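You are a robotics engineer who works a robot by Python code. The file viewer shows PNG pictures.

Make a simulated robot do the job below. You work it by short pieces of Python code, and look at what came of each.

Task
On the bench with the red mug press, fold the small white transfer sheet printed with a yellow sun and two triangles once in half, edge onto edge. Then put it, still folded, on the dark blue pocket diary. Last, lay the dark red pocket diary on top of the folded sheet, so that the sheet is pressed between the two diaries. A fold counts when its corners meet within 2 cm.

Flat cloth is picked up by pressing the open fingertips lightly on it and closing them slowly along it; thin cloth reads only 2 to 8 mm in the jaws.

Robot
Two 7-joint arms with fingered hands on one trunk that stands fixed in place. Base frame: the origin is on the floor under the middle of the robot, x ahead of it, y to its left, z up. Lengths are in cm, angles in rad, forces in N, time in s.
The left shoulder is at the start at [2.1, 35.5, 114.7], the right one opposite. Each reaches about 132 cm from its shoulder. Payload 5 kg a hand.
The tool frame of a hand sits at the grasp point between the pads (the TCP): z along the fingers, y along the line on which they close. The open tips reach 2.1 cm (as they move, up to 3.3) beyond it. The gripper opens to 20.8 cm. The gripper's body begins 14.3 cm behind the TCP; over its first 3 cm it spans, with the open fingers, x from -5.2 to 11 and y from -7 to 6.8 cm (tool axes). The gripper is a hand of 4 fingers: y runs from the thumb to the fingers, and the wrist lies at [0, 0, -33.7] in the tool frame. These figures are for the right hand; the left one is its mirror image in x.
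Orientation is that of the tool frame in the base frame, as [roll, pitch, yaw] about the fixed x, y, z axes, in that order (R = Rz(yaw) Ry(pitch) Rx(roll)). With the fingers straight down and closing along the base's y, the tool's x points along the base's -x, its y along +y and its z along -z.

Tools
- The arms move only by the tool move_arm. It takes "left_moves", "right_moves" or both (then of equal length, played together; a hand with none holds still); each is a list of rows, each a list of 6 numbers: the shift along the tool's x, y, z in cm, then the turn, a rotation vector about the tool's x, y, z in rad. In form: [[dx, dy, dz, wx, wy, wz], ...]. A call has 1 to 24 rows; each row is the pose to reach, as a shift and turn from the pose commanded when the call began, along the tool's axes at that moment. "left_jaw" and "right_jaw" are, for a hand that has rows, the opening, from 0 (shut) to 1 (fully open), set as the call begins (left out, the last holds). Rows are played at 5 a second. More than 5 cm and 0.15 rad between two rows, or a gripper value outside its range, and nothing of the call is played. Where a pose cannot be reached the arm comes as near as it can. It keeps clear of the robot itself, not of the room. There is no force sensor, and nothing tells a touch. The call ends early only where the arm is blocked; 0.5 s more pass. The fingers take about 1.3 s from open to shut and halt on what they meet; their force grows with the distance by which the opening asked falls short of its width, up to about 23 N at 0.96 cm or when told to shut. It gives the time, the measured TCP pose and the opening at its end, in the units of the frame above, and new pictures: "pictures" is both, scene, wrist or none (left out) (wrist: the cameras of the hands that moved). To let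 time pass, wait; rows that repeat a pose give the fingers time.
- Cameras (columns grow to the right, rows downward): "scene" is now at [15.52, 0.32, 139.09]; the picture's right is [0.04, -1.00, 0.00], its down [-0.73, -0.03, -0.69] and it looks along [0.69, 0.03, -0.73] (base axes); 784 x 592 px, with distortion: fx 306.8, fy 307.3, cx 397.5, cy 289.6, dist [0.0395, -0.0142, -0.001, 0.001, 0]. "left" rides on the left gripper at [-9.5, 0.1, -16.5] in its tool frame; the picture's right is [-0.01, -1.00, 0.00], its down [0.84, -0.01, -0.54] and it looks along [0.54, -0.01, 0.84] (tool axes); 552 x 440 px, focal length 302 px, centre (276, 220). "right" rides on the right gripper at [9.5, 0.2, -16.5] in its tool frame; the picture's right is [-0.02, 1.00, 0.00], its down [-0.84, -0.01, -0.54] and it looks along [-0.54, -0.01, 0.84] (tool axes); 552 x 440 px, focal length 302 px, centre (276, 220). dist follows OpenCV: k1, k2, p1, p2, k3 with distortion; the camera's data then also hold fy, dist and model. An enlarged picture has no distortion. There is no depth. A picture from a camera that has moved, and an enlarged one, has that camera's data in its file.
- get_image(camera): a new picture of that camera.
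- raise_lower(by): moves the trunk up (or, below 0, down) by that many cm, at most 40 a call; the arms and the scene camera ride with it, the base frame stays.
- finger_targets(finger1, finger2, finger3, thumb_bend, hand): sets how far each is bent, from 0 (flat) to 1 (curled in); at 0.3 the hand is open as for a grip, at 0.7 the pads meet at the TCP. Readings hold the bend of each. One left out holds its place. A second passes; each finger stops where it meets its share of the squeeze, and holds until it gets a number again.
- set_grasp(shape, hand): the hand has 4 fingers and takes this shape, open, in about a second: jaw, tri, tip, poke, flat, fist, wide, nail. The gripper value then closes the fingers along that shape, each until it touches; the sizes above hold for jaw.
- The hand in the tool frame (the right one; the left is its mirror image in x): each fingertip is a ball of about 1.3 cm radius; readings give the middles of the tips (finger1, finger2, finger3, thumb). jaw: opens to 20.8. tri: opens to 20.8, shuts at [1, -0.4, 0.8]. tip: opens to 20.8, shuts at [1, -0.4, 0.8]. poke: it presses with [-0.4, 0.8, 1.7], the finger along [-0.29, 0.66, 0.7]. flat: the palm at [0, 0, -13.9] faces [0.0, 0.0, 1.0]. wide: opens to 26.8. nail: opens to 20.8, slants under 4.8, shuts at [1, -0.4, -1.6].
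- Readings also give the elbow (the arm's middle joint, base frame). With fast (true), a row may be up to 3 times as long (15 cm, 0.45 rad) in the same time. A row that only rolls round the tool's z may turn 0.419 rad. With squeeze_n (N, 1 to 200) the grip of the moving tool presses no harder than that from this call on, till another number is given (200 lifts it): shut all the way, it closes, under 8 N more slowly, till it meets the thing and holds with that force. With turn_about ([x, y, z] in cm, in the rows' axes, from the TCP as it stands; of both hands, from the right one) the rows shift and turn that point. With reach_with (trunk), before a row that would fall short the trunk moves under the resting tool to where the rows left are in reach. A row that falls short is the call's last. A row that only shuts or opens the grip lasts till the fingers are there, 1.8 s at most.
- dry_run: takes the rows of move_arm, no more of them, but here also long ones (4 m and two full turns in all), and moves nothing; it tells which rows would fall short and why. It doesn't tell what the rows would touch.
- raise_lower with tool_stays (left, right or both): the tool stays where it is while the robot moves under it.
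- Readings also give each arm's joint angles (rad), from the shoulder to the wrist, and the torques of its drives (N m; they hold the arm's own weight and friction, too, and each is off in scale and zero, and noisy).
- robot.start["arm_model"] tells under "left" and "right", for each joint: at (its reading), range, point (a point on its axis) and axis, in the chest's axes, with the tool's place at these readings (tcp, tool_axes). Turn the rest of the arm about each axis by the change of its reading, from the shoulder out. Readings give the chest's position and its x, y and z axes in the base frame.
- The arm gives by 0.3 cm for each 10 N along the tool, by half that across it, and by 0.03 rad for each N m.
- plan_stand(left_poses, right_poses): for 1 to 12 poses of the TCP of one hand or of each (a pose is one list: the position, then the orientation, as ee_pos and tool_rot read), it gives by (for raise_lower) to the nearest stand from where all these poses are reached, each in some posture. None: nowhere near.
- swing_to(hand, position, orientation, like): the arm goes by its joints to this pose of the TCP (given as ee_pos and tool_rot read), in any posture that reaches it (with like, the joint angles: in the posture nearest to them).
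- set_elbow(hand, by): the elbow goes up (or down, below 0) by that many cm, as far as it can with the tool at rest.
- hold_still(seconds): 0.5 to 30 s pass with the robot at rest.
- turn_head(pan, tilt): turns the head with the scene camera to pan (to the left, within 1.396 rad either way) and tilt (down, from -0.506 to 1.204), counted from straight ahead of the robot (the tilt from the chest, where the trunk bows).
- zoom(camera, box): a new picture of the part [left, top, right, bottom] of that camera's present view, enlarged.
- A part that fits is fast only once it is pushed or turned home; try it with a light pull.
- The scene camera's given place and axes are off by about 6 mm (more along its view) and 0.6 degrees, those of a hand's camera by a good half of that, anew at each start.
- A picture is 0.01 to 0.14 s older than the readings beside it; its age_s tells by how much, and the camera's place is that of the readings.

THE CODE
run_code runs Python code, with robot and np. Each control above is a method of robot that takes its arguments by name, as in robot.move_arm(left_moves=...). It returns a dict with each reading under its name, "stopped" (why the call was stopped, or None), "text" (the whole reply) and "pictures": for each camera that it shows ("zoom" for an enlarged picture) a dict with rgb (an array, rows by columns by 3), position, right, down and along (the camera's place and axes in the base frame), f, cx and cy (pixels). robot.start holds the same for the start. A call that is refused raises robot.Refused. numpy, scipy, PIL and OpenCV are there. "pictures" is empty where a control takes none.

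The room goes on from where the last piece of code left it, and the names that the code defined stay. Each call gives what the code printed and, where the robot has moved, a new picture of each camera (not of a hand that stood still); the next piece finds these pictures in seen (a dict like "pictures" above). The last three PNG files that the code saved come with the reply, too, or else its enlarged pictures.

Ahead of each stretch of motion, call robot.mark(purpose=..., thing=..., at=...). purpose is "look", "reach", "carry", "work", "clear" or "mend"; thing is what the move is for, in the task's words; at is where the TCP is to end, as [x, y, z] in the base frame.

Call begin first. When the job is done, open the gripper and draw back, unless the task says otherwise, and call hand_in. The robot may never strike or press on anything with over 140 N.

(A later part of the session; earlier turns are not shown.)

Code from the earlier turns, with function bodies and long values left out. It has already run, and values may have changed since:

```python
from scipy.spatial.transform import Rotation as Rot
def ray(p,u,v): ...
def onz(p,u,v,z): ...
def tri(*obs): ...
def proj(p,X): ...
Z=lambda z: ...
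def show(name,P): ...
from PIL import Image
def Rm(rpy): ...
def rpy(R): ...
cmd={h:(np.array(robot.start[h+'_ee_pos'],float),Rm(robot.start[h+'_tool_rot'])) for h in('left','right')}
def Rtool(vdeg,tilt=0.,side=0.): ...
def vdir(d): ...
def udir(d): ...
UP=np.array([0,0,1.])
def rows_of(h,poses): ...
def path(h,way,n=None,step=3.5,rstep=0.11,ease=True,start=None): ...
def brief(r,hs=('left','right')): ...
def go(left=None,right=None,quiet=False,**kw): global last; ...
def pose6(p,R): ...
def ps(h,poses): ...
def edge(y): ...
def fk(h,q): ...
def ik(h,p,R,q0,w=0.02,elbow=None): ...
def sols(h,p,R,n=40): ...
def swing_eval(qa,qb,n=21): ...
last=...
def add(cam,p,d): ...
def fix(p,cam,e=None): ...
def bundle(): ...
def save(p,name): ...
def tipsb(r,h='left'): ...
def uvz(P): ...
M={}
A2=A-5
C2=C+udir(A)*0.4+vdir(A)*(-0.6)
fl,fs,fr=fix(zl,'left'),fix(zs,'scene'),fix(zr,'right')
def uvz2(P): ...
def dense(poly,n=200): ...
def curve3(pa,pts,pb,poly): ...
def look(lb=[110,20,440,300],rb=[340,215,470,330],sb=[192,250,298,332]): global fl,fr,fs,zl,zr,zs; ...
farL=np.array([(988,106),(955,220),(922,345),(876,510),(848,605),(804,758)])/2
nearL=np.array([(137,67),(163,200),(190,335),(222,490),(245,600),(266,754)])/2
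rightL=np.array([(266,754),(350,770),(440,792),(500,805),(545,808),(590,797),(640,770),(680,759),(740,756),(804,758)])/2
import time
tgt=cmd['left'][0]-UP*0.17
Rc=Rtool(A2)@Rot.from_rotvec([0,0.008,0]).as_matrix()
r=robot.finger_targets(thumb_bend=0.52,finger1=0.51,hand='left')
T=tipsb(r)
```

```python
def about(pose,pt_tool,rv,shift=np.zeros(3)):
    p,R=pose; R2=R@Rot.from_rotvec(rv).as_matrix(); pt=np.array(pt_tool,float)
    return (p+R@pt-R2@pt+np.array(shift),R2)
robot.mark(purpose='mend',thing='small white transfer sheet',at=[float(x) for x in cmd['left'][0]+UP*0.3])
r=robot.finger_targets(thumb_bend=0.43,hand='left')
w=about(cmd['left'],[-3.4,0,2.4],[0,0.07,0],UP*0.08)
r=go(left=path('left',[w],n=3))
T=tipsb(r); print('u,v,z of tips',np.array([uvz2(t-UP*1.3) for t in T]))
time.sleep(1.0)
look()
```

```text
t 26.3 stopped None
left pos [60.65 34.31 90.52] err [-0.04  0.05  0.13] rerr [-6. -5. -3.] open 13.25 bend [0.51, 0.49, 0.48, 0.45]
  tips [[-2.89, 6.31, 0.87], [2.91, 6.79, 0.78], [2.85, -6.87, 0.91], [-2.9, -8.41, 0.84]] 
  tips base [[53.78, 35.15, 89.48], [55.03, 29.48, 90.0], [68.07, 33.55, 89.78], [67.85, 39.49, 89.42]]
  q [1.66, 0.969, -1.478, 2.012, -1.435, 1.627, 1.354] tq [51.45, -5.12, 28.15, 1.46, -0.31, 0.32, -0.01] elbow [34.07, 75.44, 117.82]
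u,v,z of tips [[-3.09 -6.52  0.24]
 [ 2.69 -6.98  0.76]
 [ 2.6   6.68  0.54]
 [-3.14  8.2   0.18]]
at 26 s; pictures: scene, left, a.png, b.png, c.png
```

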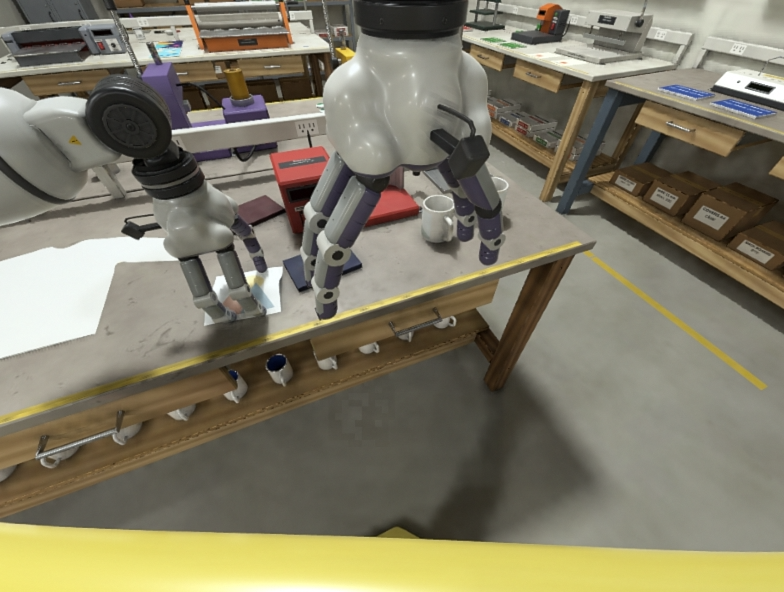

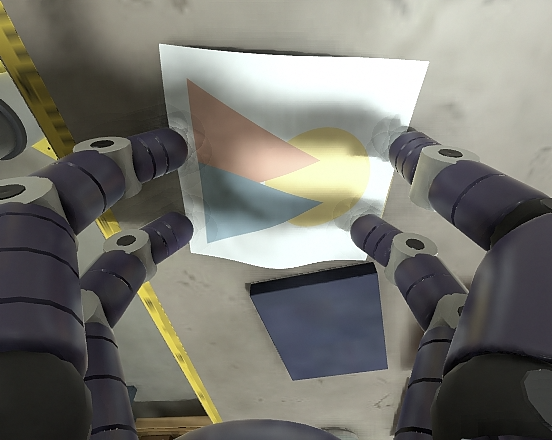

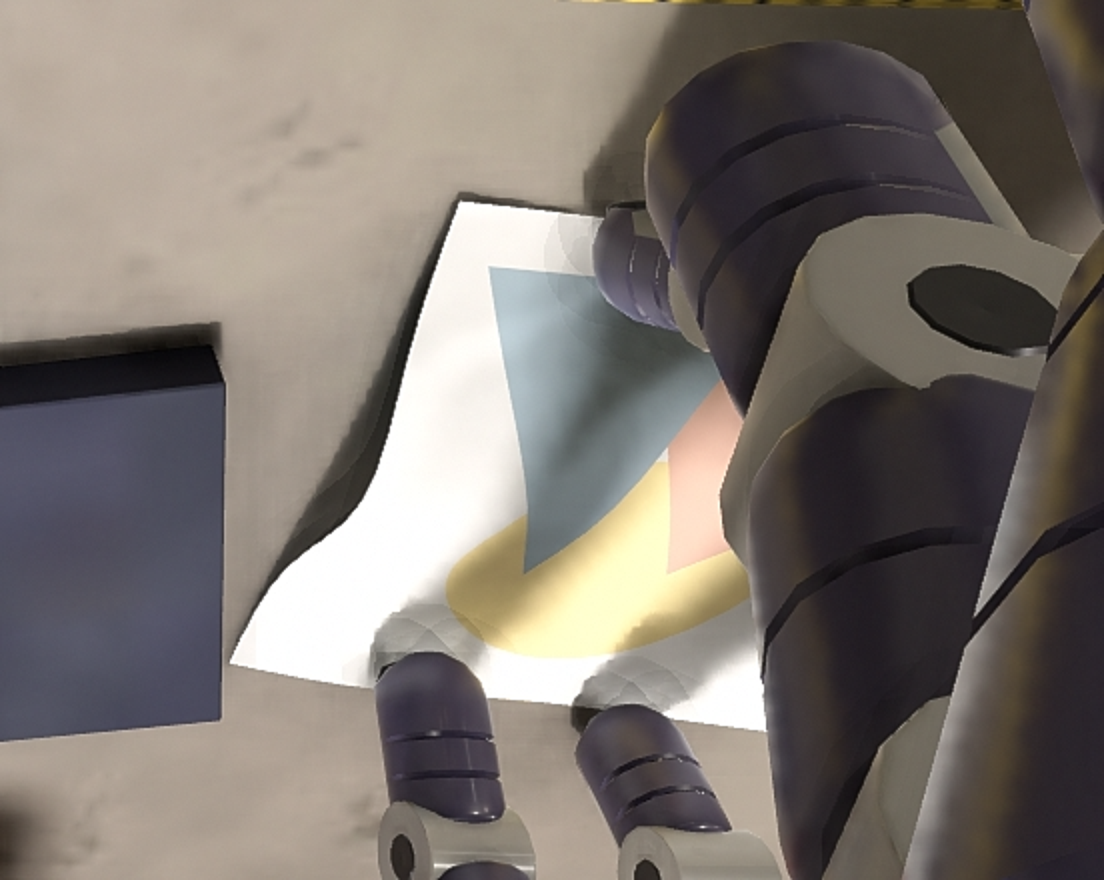

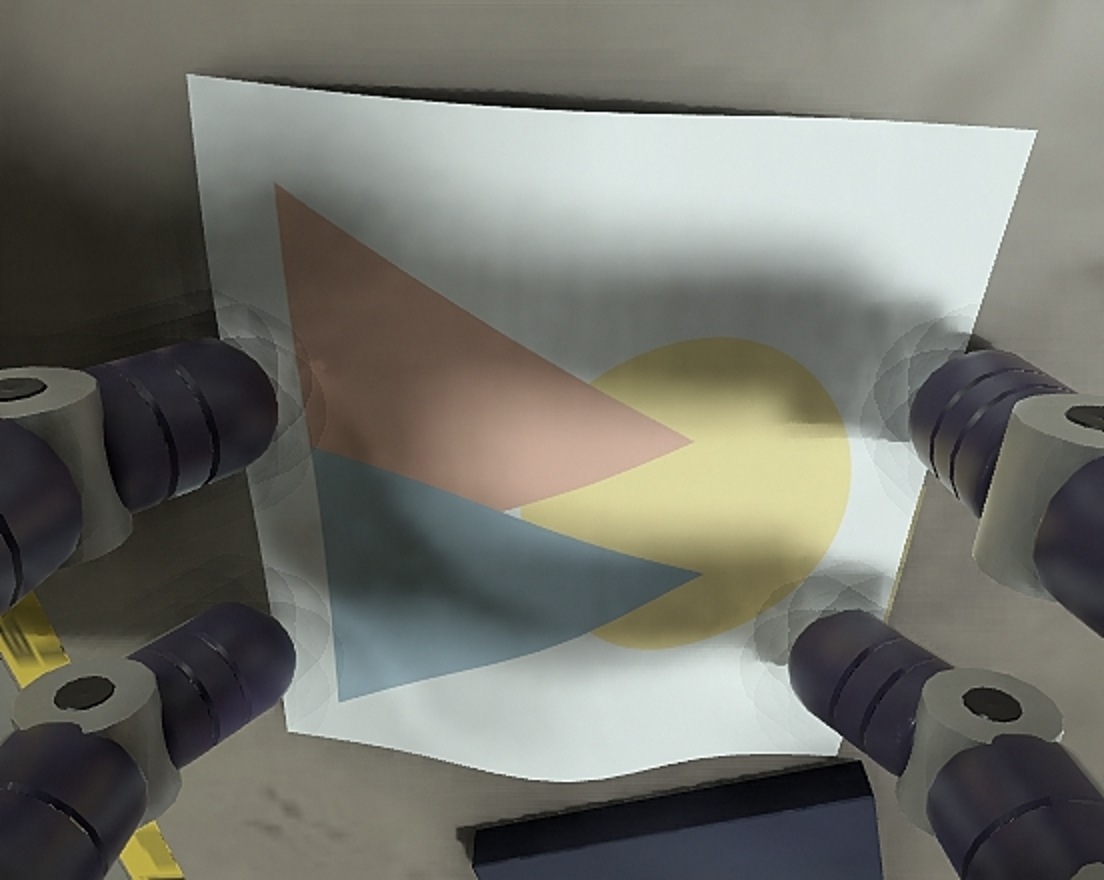

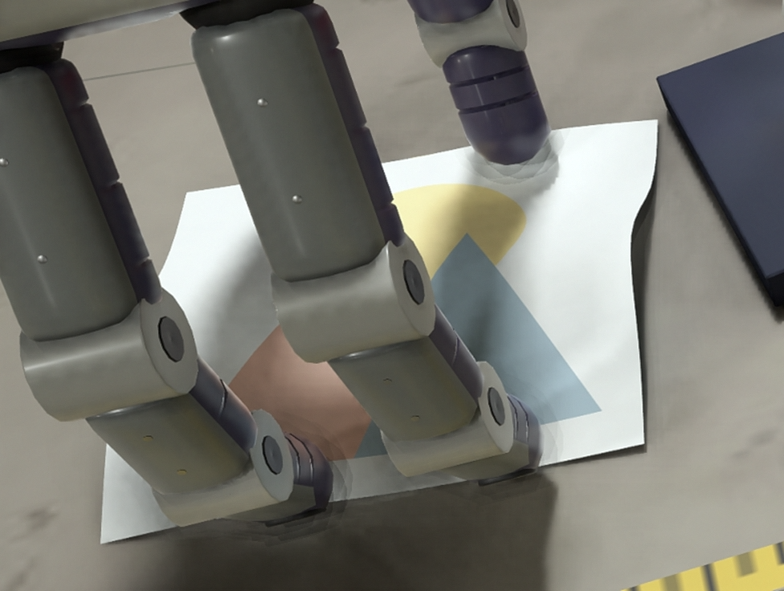

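```python
for n,o in dict(NL=[(fl,93.5,36.5),(fs,101,544)],FL=[(fl,519,65),(fs,187,193)],rc=[(fl,137.5,91)],ra=[(fl,347,220.5),(fr,333.5,286.5)],ba=[(fl,352,287),(fr,262,287),(fs,467,233)],NR=[(fl,143.5,365.5),(fs,644,444),(fr,229.5,100.5)],FR=[(fl,418.5,378),(fs,658,120),(fr,114.5,331.5)],bc=[(fl,169.5,351),(fs,601,410),(fr,244.5,133)],gap=[(fl,257,256),(fr,331.5,228)]).items():
    if len(o)<2: continue
    x,e=tri(*o); M[n]=x; print(n,uvz2(x),e)
farL=np.array([(1038,130),(1005,240),(970,345),(925,475),(885,615),(837,756)])/2
nearL=np.array([(187,73),(203,200),(220,335),(250,490),(268,600),(287,731)])/2
print('far (scene)');[print(uvz2(x)) for x in curve3(fs,[(235,186),(390,161),(460,148),(570,126)],fl,farL)]
print('near');[print(uvz2(x)) for x in curve3(fs,[(150,533),(350,499),(440,481),(580,455)],fl,nearL)]
print(last['chest position'],last['trunk travel left (down, up)'], last['text'][-600:])
```

```text
NL [-8.4  -6.22 -0.  ] [0.01, 0.01]
FL [-7.81  8.36 -0.02] [0.01, 0.01]
ra [-2.19  2.93  0.78] [0.04, 0.04]
ba [1.17 3.52 0.57] [0.05, 0.14, 0.14]
NR [ 6.45 -6.71  0.33] [0.06, 0.1, 0.11]
FR [7.06 7.75 0.28] [0.08, 0.12, 0.16]
bc [ 5.28 -5.19  0.48] [0.05, 0.1, 0.1]
gap [-0.53 -0.71  0.87] [0.05, 0.05]
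far (scene)
[-6.35  8.36 -0.07]
[-1.41  7.97  0.21]
[0.8  7.94 0.25]
[4.42 7.67 0.62]
near
[-7.05 -6.28  0.12]
[-1.66 -6.51  0.15]
[ 0.82 -6.54  0.2 ]
[ 4.73 -6.67  0.29]
[0.09, 0.09, 114.73] [-52.0, 10.1] ng: 20.8
right_shape: jaw
right_bend: [0.3, 0.3, 0.3, 0.3]
right_fingertips: [[2.87, 11.56, 0.98], [-2.85, 11.61, 0.83], [-2.85, -11.64, 0.85], [2.91, -11.67, 0.77]]
right_joint angles: [2.424, 0.267, -1.845, 1.862, -0.778, 1.37, 2.512]
right_joint torques: [42.96, 7.75, 12.5, -25.95, 0.11, 0.0, 0.01]
right_elbow: [35.76, -45.56, 151.85]
left joints allow a turn about the tool's z of: [4.363, -1.571]
trunk travel left (down, up): [-52.0, 10.1]
chest position: [0.09, 0.09, 114.73]
chest axes: [[1.0, -0.0001, -0.0026], [0.0001, 1.0, -0.0001], [0.0026, 0.0001, 1.0]]
head pan, tilt: [0.038, 0.813]
at 26 s; pictures: none, as the robot has not moved
```

```python
C2=C2+vdir(A2)*0.72+udir(A2)*(-0.5); A2=A2-2.0
Rc=Rtool(A2)@Rot.from_rotvec([0,0.012,0]).as_matrix()
pc=C2-np.array([0.05,-0.03,0])
up=(np.array([pc[0],pc[1],91.0]),Rc); dn=(np.array([pc[0],pc[1],89.8]),Rc)
robot.mark(purpose='mend',thing='small white transfer sheet',at=[float(x) for x in dn[0]])
p=path('left',[up],n=5)+path('left',[dn],n=5,start=up)
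r=go(left=p,left_jaw=0.65,squeeze_n=200)
T=tipsb(r); print('u,v,z of tips',np.array([uvz2(t-UP*1.3) for t in T]))
time.sleep(1.0)
look()
```

```text
t 28.7 stopped None
left pos [61.33 34.74 90.19] err [-0.08 -0.07  0.39] rerr [-2. -2.  0.] open 13.52 bend [0.44, 0.44, 0.44, 0.44]
  tips [[-2.89, 8.07, 0.83], [2.86, 7.99, 0.74], [2.84, -7.96, 0.8], [-2.96, -8.12, 0.78]] 
  tips base [[52.79, 35.44, 89.34], [54.35, 29.91, 89.49], [69.75, 34.04, 89.41], [68.41, 39.69, 89.37]]
  q [1.667, 0.929, -1.494, 1.981, -1.454, 1.677, 1.323] tq [48.63, -3.33, 24.89, 0.89, -0.62, 0.6, -0.15] elbow [34.98, 74.23, 118.26]
u,v,z of tips [[-2.88 -8.21  0.1 ]
 [ 2.87 -8.13  0.25]
 [ 2.85  7.82  0.17]
 [-2.95  7.98  0.13]]
at 29 s; pictures: scene, left, a.png, b.png, c.png
```

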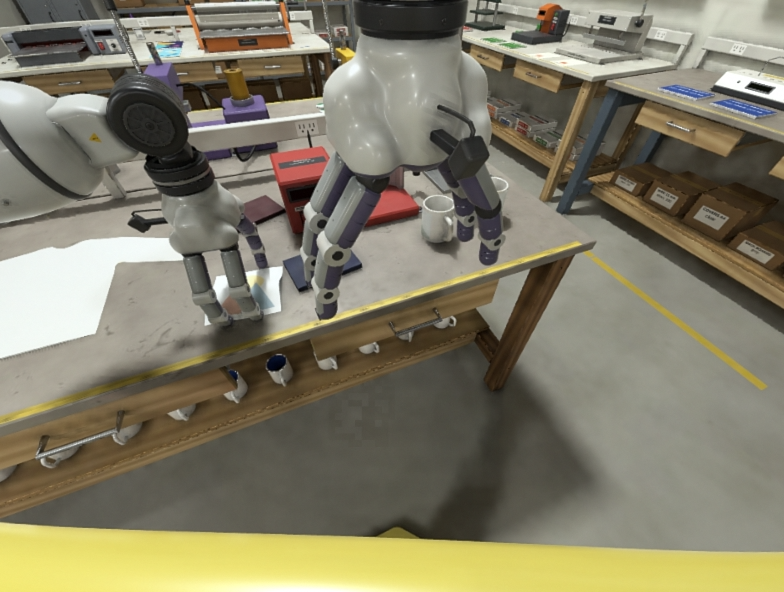

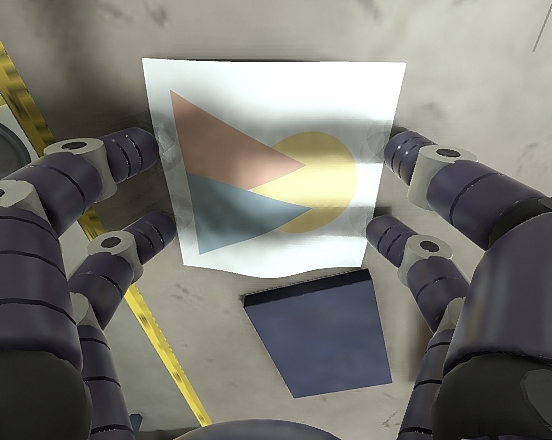

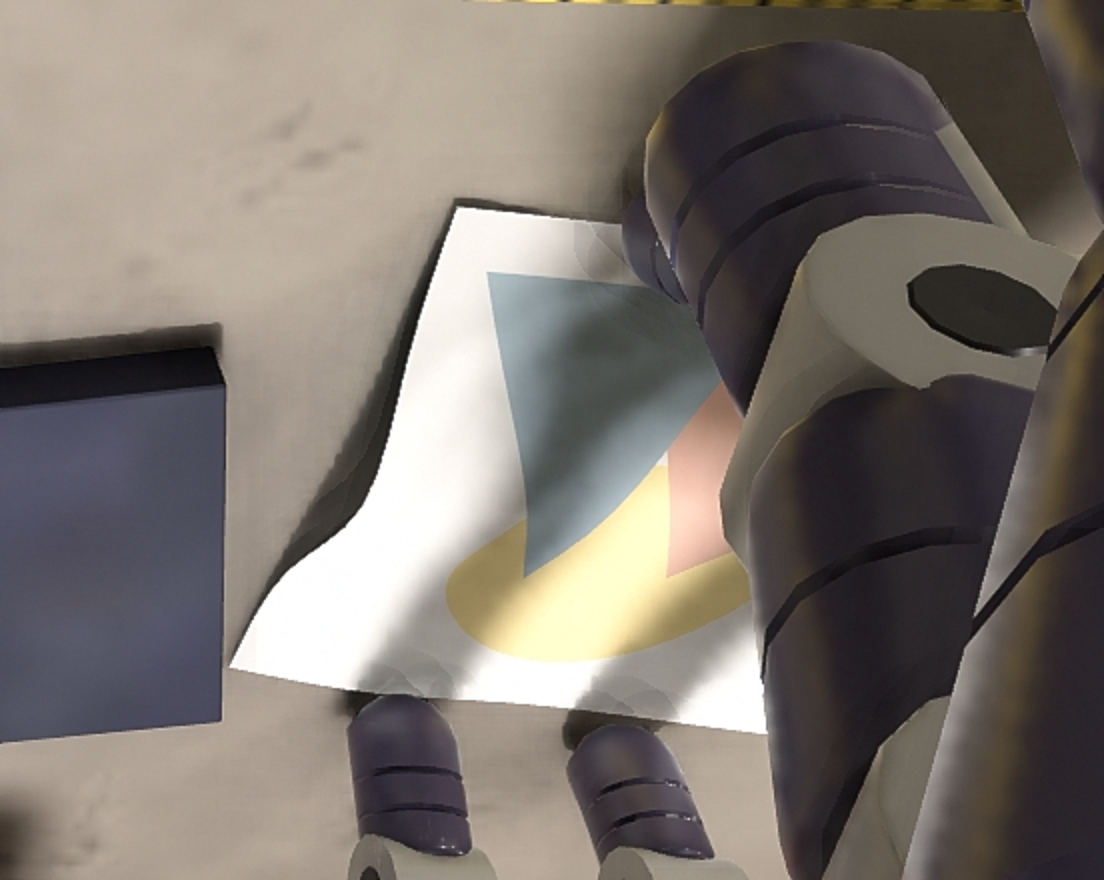

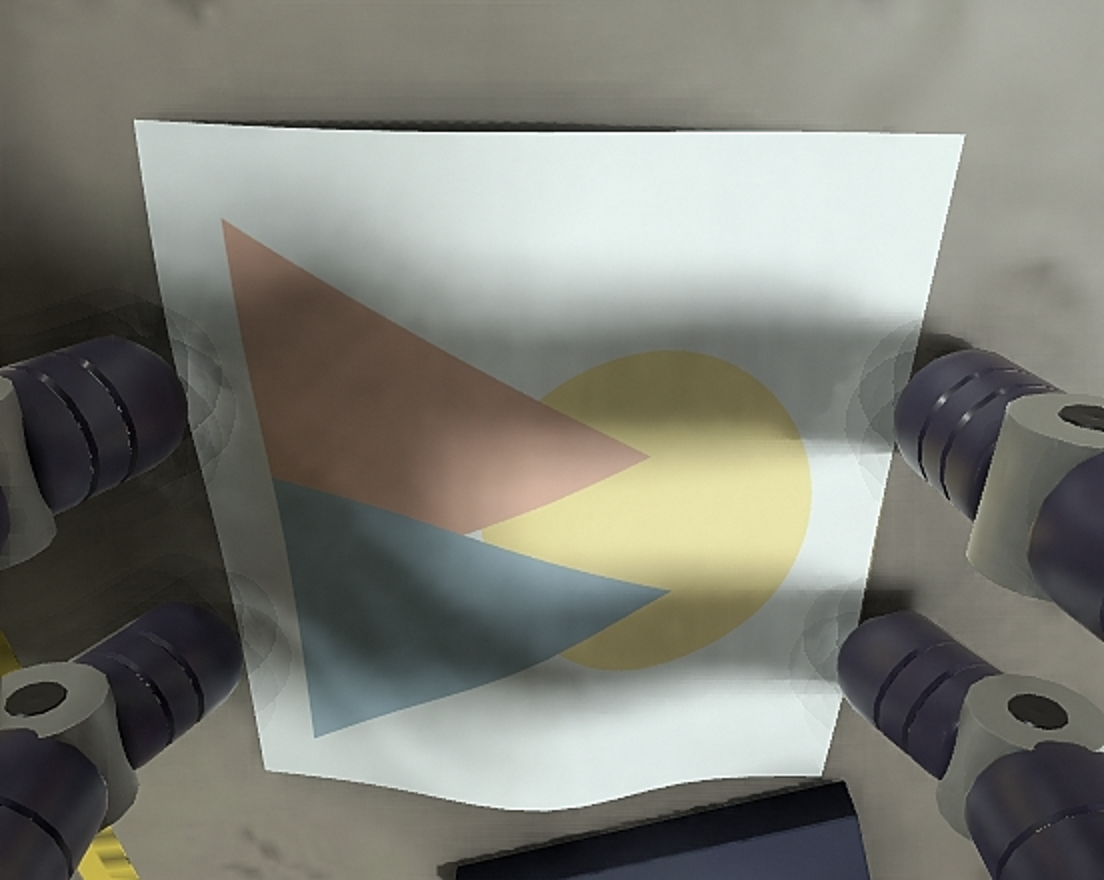

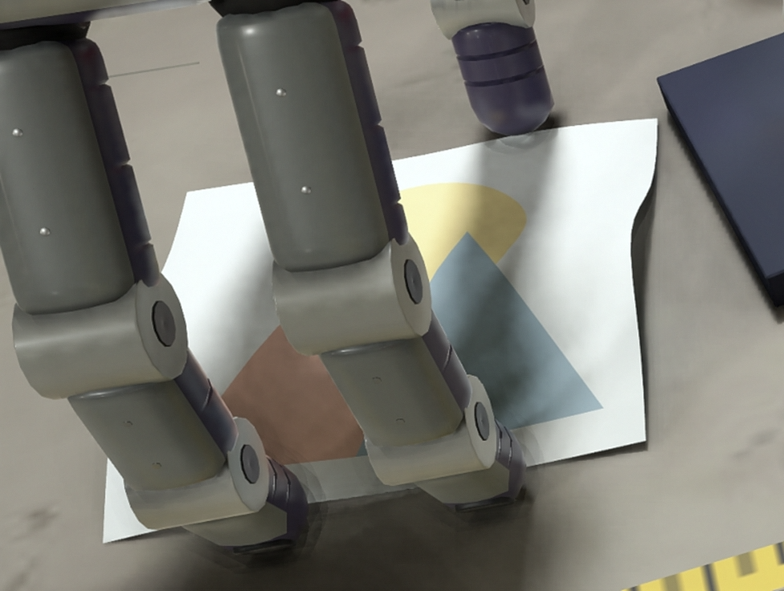

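```python
tgt=cmd['left'][0]-UP*0.12
robot.mark(purpose='work',thing='small white transfer sheet',at=[float(x) for x in tgt])
r=go(left=[(tgt,Rc)]*5,left_jaw=0.46)
T=tipsb(r); print('u,v,z of tips',np.array([uvz2(t-UP*1.3) for t in T]))
time.sleep(1.5)
look()
print(robot.dry_run(left_moves=[[0,0,0,0,0,0]])['text'])
```

```text
t 30.2 stopped None
left pos [61.32 34.7  90.22] err [-0.09 -0.11  0.54] rerr [-1. -5. -2.] open 10.21 bend [0.49, 0.48, 0.5, 0.51]
  tips [[-2.93, 6.64, 0.81], [2.93, 6.95, 0.81], [2.89, -6.5, 0.76], [-2.92, -6.06, 0.83]] 
  tips base [[54.15, 35.8, 89.39], [55.37, 30.06, 89.43], [68.35, 33.59, 89.48], [66.41, 39.09, 89.37]]
  q [1.669, 0.927, -1.496, 1.981, -1.456, 1.679, 1.326] tq [45.32, -3.99, 22.56, 1.94, -0.8, 0.29, -0.1] elbow [35.5, 73.85, 118.32]
u,v,z of tips [[-2.87 -6.8   0.15]
 [ 2.99 -7.1   0.19]
 [ 2.92  6.35  0.24]
 [-2.89  5.9   0.13]]
every row is in reach
left fingertips at the last pose, as now bent (base frame): [[54.3, 35.9, 88.9], [55.5, 30.2, 88.9], [68.4, 33.7, 88.9], [66.6, 39.2, 88.9]]
at 30 s; pictures: scene, left, a.png, b.png, c.png
```

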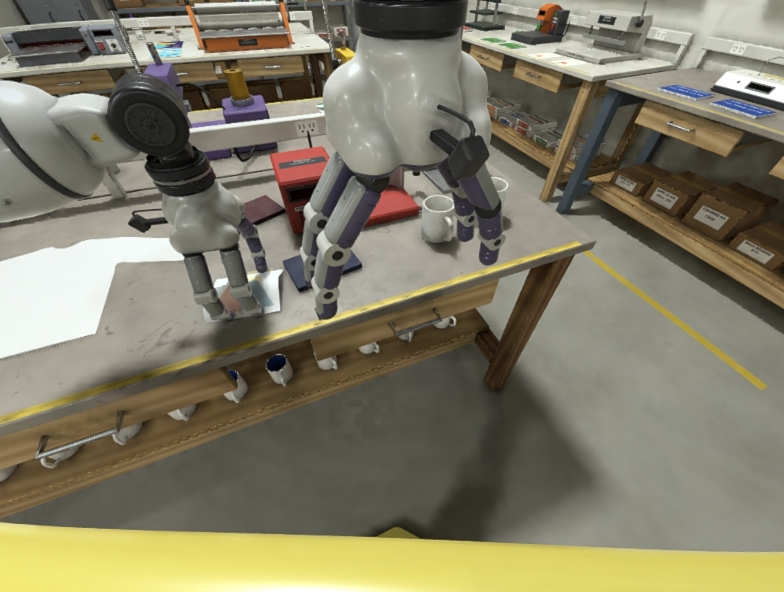

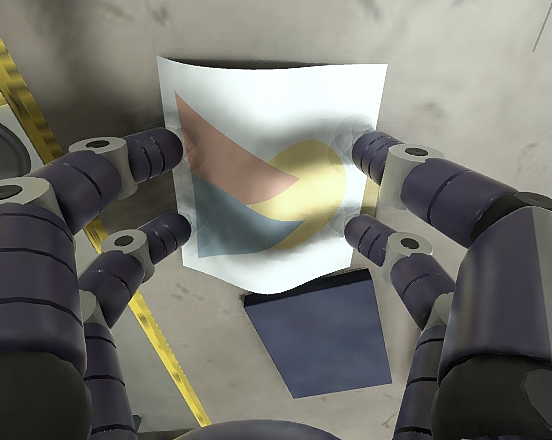

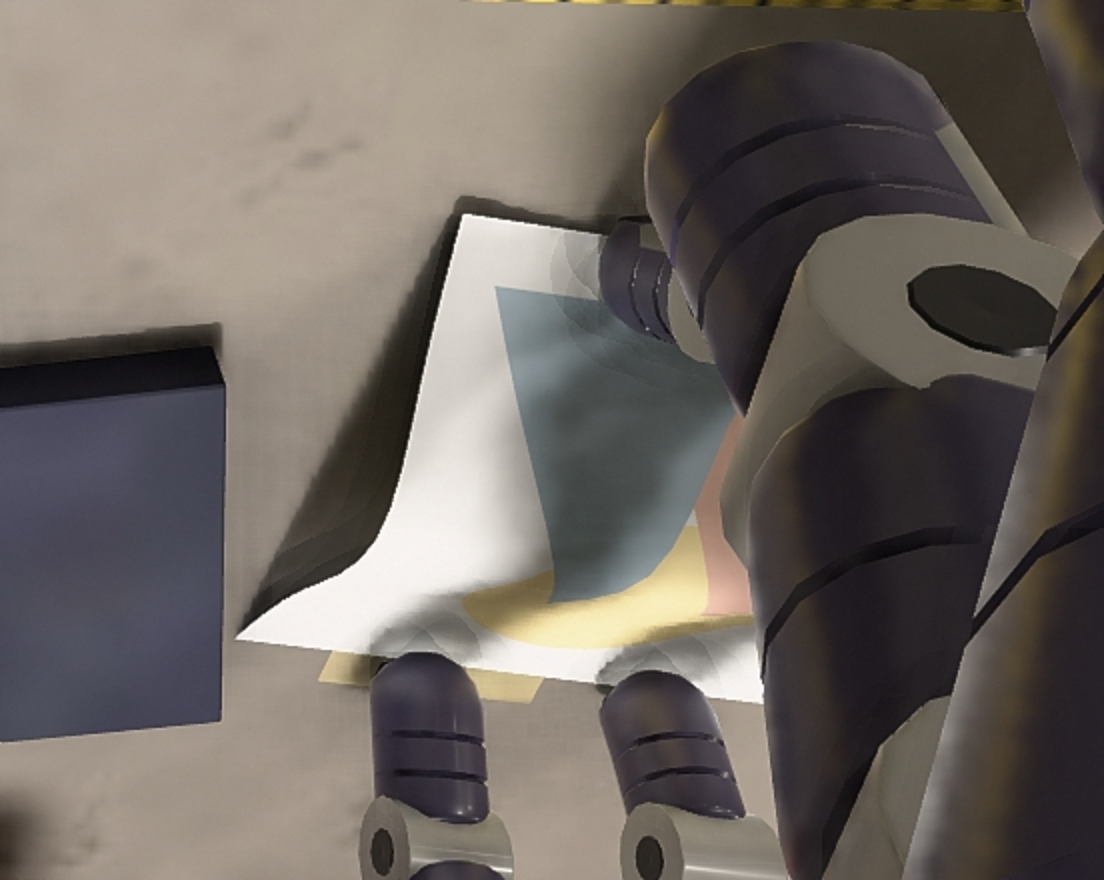

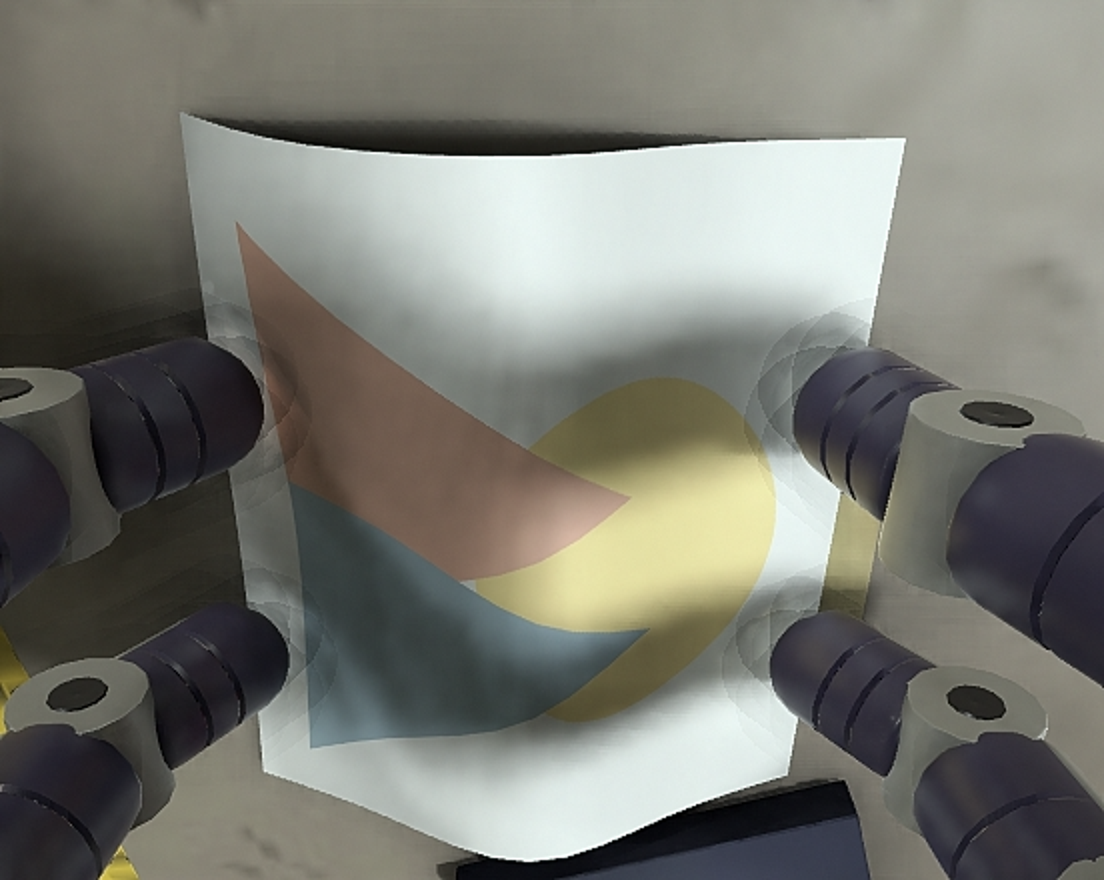

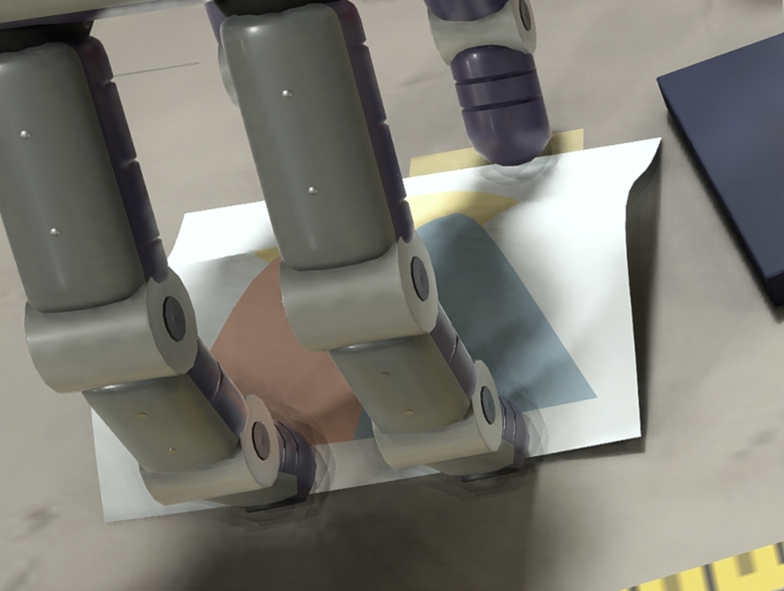

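```python
tgt=cmd['left'][0]+UP*0.04
robot.mark(purpose='work',thing='small white transfer sheet',at=[float(x) for x in tgt])
r=go(left=[(tgt,Rc)]*6,left_jaw=0.2)
T=tipsb(r); print('u,v,z of tips',np.array([uvz2(t-UP*1.3) for t in T]))
time.sleep(1.5)
look(lb=[110,30,440,340])
print(robot.dry_run(left_moves=[[0,0,0,0,0,0]])['text'])
```

```text
t 31.9 stopped None
left pos [61.33 34.73 90.03] err [-0.08 -0.08  0.31] rerr [ 6. -6. -1.] open 2.03 bend [0.68, 0.67, 0.69, 0.67]
  tips [[-2.91, 1.85, 0.63], [2.9, 2.19, 0.52], [2.92, -1.78, 0.6], [-2.91, -1.55, 0.63]] 
  tips base [[58.79, 37.06, 89.37], [59.97, 31.36, 89.52], [63.81, 32.37, 89.46], [62.08, 37.94, 89.39]]
  q [1.667, 0.927, -1.497, 1.988, -1.463, 1.676, 1.33] tq [49.03, -4.16, 26.2, 0.93, -0.56, -0.03, -0.01] elbow [35.44, 74.1, 118.18]
u,v,z of tips [[-2.89 -1.99  0.13]
 [ 2.92 -2.33  0.28]
 [ 2.93  1.64  0.22]
 [-2.89  1.41  0.15]]
every row is in reach
left fingertips at the last pose, as now bent (base frame): [[58.8, 37.1, 89.1], [59.9, 31.4, 89.2], [63.9, 32.5, 89.2], [62.1, 38.0, 89.1]]
at 32 s; pictures: scene, left, a.png, b.png, c.png
```

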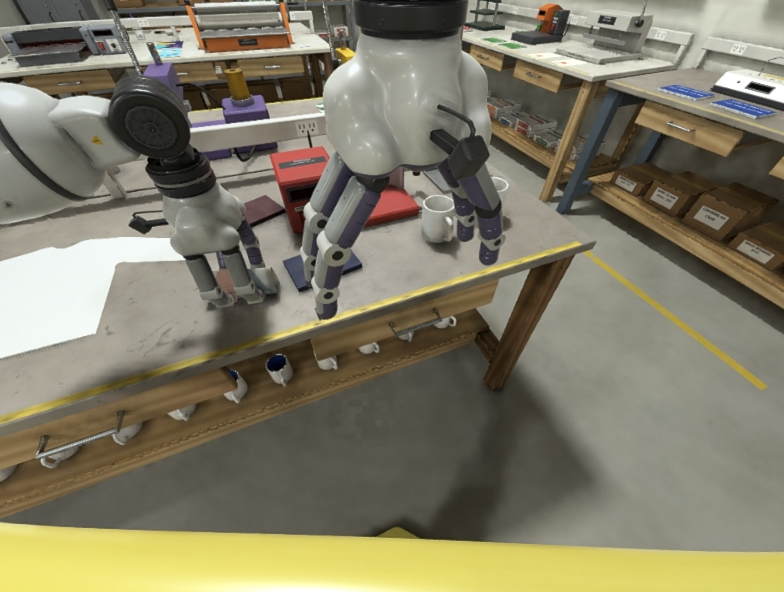

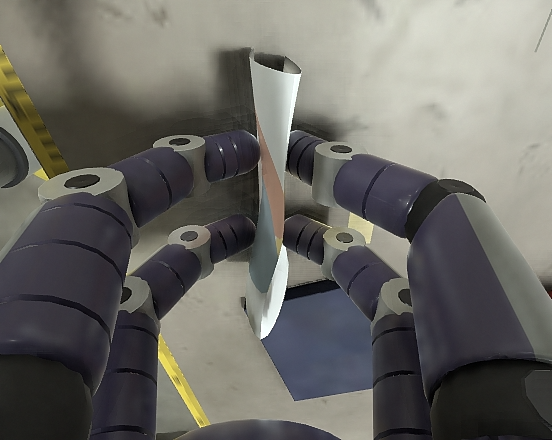

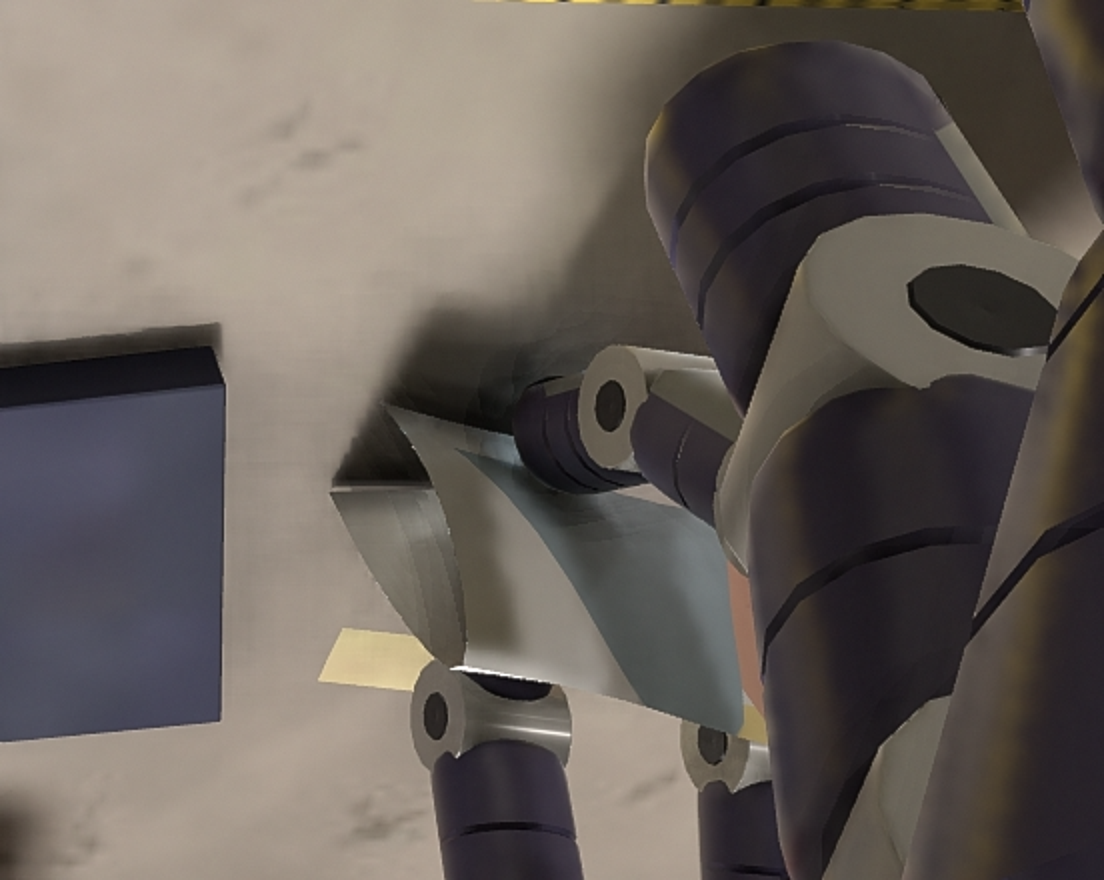

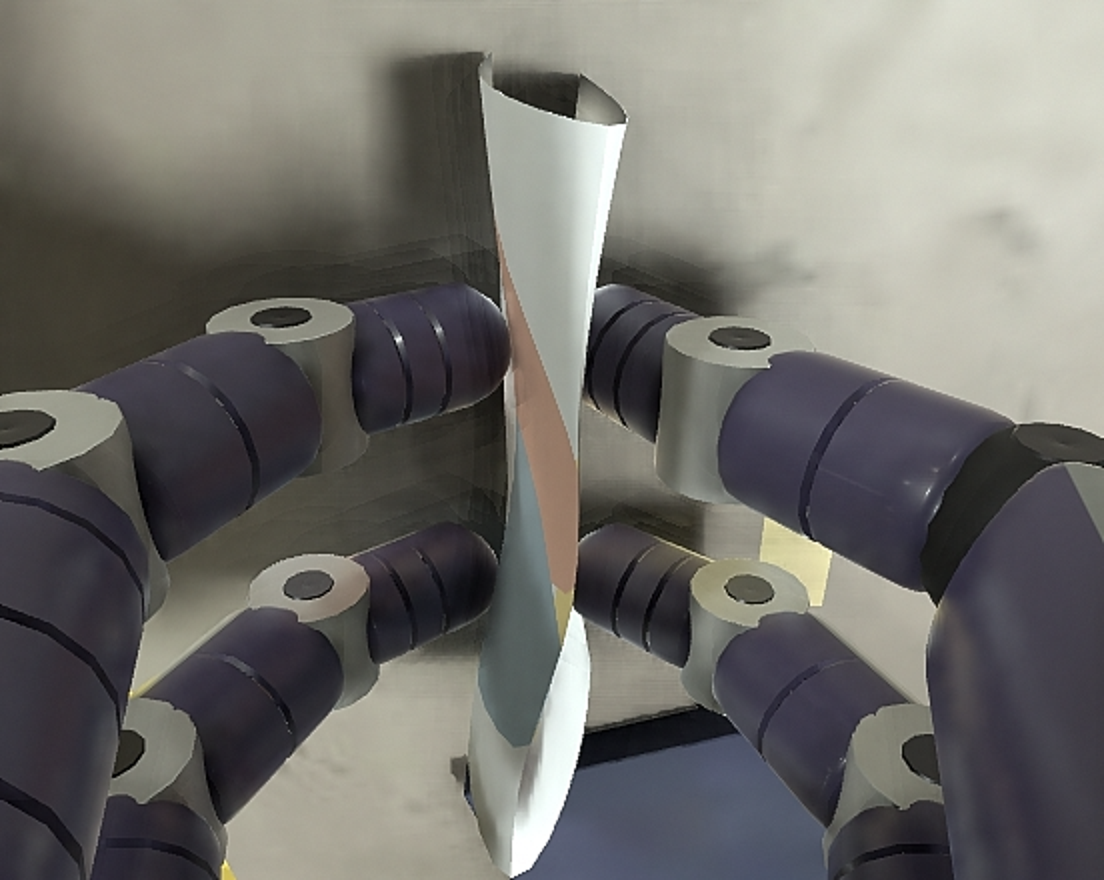

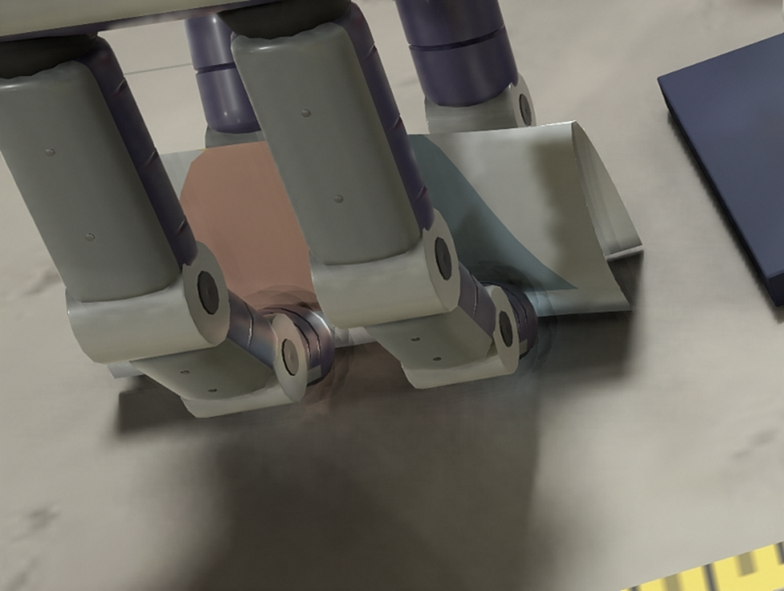

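```python
ze=Z(robot.zoom(camera='left', box=[228,30,328,110])); fe=fix(ze,'left')
Image.fromarray(ze['rgb']).resize((1104,880)).save('a.png')
for n,o in dict(NR=[(fs,633,309),(fr,192.5,201.5)],FR=[(fs,642,246),(fr,165,245)],ridgeR=[(fs,575,122),(fr,229,333.5),(fl,257,439)],NL=[(fl,243.5,26),(fs,113,376)]).items():
    x,e=tri(*o); M[n]=x; print(n,uvz2(x),e)
print(np.linalg.norm(M['NR']-M['ridgeR']),np.linalg.norm(M['FR']-M['ridgeR']))
def onu(p,px,py,uu):
    o,d=ray(p,px,py); n=udir(A2); return o+d*((uu-(o-C2)@n)/(d@n))
for uu in (-7.4,-7.7):
    P=np.array([onu(fl,a/2,b/2,uu) for a,b in [(487,52),(480,70),(490,88),(520,104),(560,117),(600,124),(620,124),(627,116),(615,97),(598,83),(580,73)]])
    print(uu,np.array([uvz2(p)[1:] for p in P]).round(2).tolist(),np.cumsum(np.linalg.norm(np.diff(P,axis=0),axis=1)))
```

```text
NR [ 6.8  -1.53  0.31] [0.06, 0.06]
FR [6.97 1.4  0.14] [0.06, 0.06]
ridgeR [ 7.   -0.54  7.21] [0.06, 0.1, 0.05]
NL [-8.19 -1.13  0.54] [0.04, 0.04]
6.971437839429515 7.330272816668357
-7.4 [[-2.07, -13.82], [-1.81, -6.68], [-1.28, -2.08], [-0.54, 0.8], [0.19, 2.6], [0.84, 3.41], [1.17, 3.37], [1.36, 2.32], [1.34, -0.7], [1.14, -3.64], [0.79, -6.28]] [ 7.15 11.78 14.75 16.7  17.73 18.06 19.13 22.14 25.09 27.75]
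-7.7 [[-1.74, -8.63], [-1.52, -2.62], [-1.07, 1.25], [-0.46, 3.66], [0.16, 5.18], [0.71, 5.86], [0.98, 5.83], [1.14, 4.95], [1.13, 2.41], [0.96, -0.06], [0.67, -2.28]] [ 6.01  9.9  12.4  14.04 14.91 15.18 16.08 18.62 21.09 23.33]
at 32 s; pictures: a.png
```

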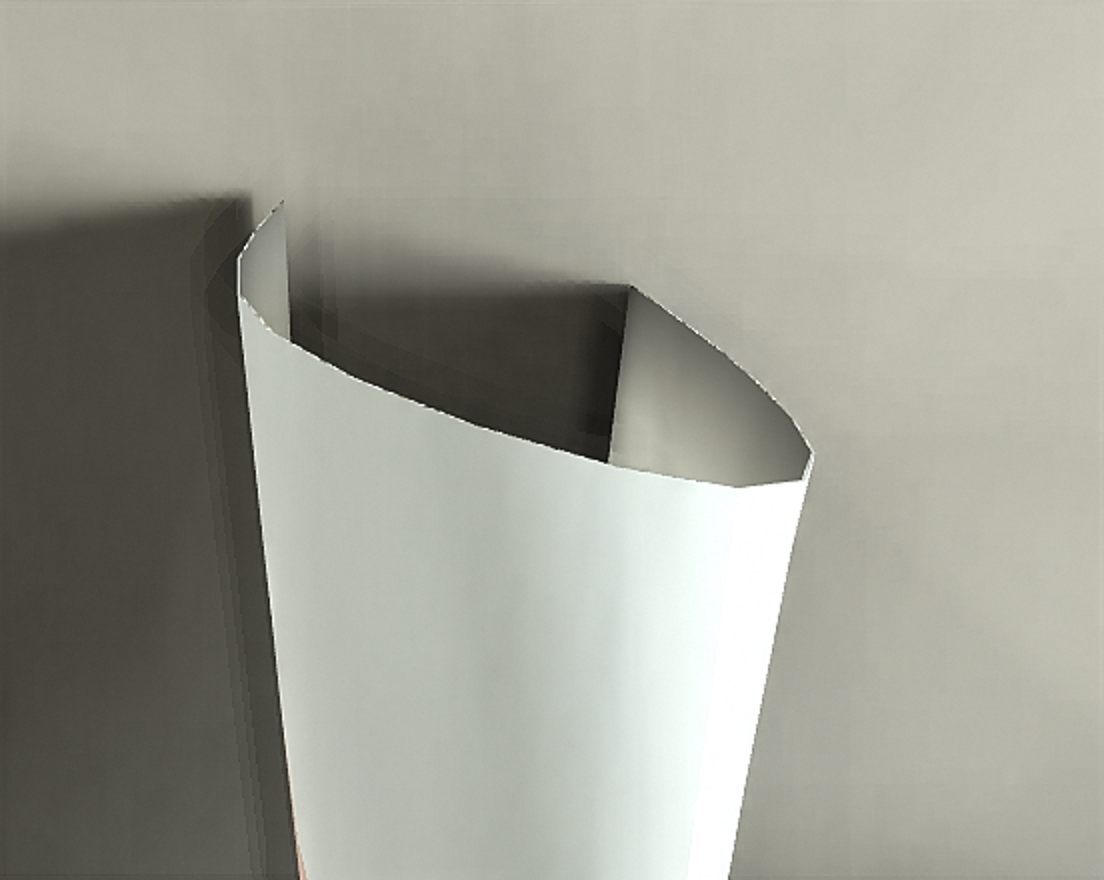

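```python
piv=[-2.9,0,0.8]
def lean_path(pose,piv,ang,n,rise=0.,nrise=2):
    t=np.arange(1,n+1)/n; a=0.22; vm=1/(1-a)
    s=np.where(t<a,vm*t*t/(2*a),np.where(t>1-a,1-vm*(1-t)**2/(2*a),vm*(t-a/2)))
    return [about(pose,piv,[0,ang*si,0],UP*rise*min(1,(i+1)/nrise)) for i,si in enumerate(s)]
pw=lean_path(cmd['left'],piv,np.radians(50),12,rise=0.75)
print(pw[-1][0],pw[-1][1])
print(robot.dry_run(left_moves=rows_of('left',pw))['text'])
pb=lean_path(pw[-1],[2.9,0,0.8],-np.radians(50),12)
print(pb[-1][0])
print(robot.dry_run(left_moves=rows_of('left',pw+pb))['text'])
for t in (-45,-60):
    print(t,robot.dry_run(left_moves=rows_of('left',pw[2::3]+pb[2::3]+[(np.array([58,24,100.]),Rtool(24,t/2)),(np.array([56,20,97.]),Rtool(24,t))]))['text'])
```

```text
[60.98 36.42 92.39] [[ 0.16 -0.97  0.2 ]
 [-0.61 -0.26 -0.75]
 [ 0.77  0.   -0.63]]
every row is in reach
left fingertips at the last pose, as now bent (base frame): [[58.8, 37.3, 89.8], [59.4, 33.6, 94.3], [63.3, 34.7, 94.3], [62.1, 38.1, 89.8]]
[60.87 36.86 94.89]
every row is in reach
left fingertips at the last pose, as now bent (base frame): [[58.3, 39.2, 94.3], [59.4, 33.5, 94.3], [63.4, 34.5, 94.3], [61.6, 40.0, 94.3]]
-45 every row is in reach
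left fingertips at the last pose, as now bent (base frame): [[53.2, 21.9, 97.9], [55.3, 16.5, 98.2], [58.0, 17.7, 95.3], [55.4, 22.9, 95.5]]
-60 every row is in reach
left fingertips at the last pose, as now bent (base frame): [[53.5, 22.1, 98.3], [55.7, 16.7, 98.7], [57.5, 17.5, 95.1], [55.0, 22.7, 95.4]]
at 32 s; pictures: scene
```

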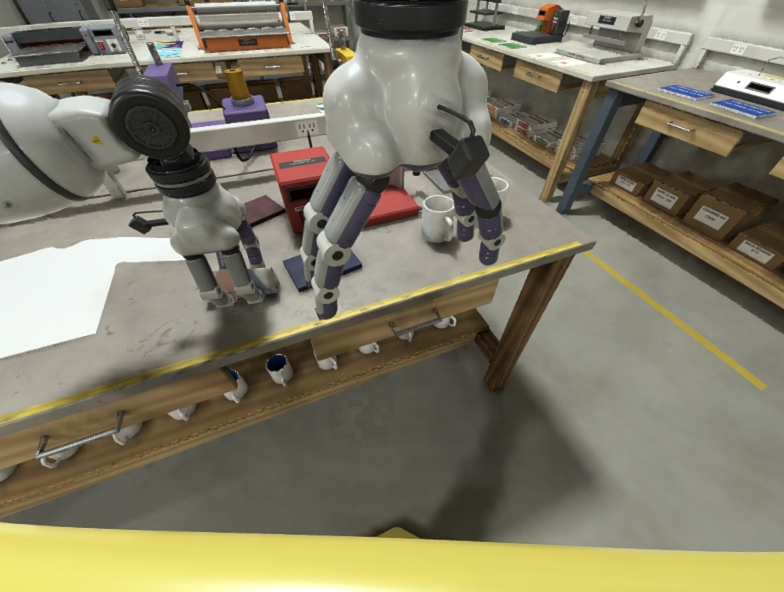

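```python
tgt=cmd['left'][0]+UP*0.55
robot.mark(purpose='work',thing='small white transfer sheet',at=[float(x) for x in tgt])
r=go(left=path('left',[(tgt,Rc)],n=4),left_jaw=0.015)
T=tipsb(r); print('u,v,z of tips',np.array([uvz2(t-UP*1.3) for t in T]))
time.sleep(1.5)
look(lb=[110,30,440,350])
print(robot.dry_run(left_moves=[[0,0,0,0,0,0]])['text'])
```

```text
t 33.1 stopped None
left pos [61.51 34.83 90.22] err [ 0.1   0.02 -0.05] rerr [ 4. -2. -2.] open 1.26 bend [0.7, 0.7, 0.72, 0.69]
  tips [[-2.91, 1.36, 0.54], [2.97, 1.55, 0.5], [2.93, -1.04, 0.42], [-3.05, -1.06, 0.58]] 
  tips base [[59.44, 37.28, 89.65], [60.79, 31.56, 89.74], [63.28, 32.27, 89.83], [61.74, 38.05, 89.61]]
  q [1.667, 0.929, -1.494, 1.984, -1.459, 1.677, 1.326] tq [56.33, -3.9, 30.27, 0.0, -0.32, 0.14, -0.11] elbow [35.44, 74.1, 118.18]
u,v,z of tips [[-2.94 -1.31  0.41]
 [ 2.94 -1.48  0.5 ]
 [ 2.89  1.11  0.59]
 [-3.08  1.11  0.37]]
every row is in reach
left fingertips at the last pose, as now bent (base frame): [[59.3, 37.2, 89.7], [60.7, 31.6, 89.8], [63.1, 32.3, 89.9], [61.7, 38.0, 89.7]]
at 33 s; pictures: scene, left, a.png, b.png, c.png
```

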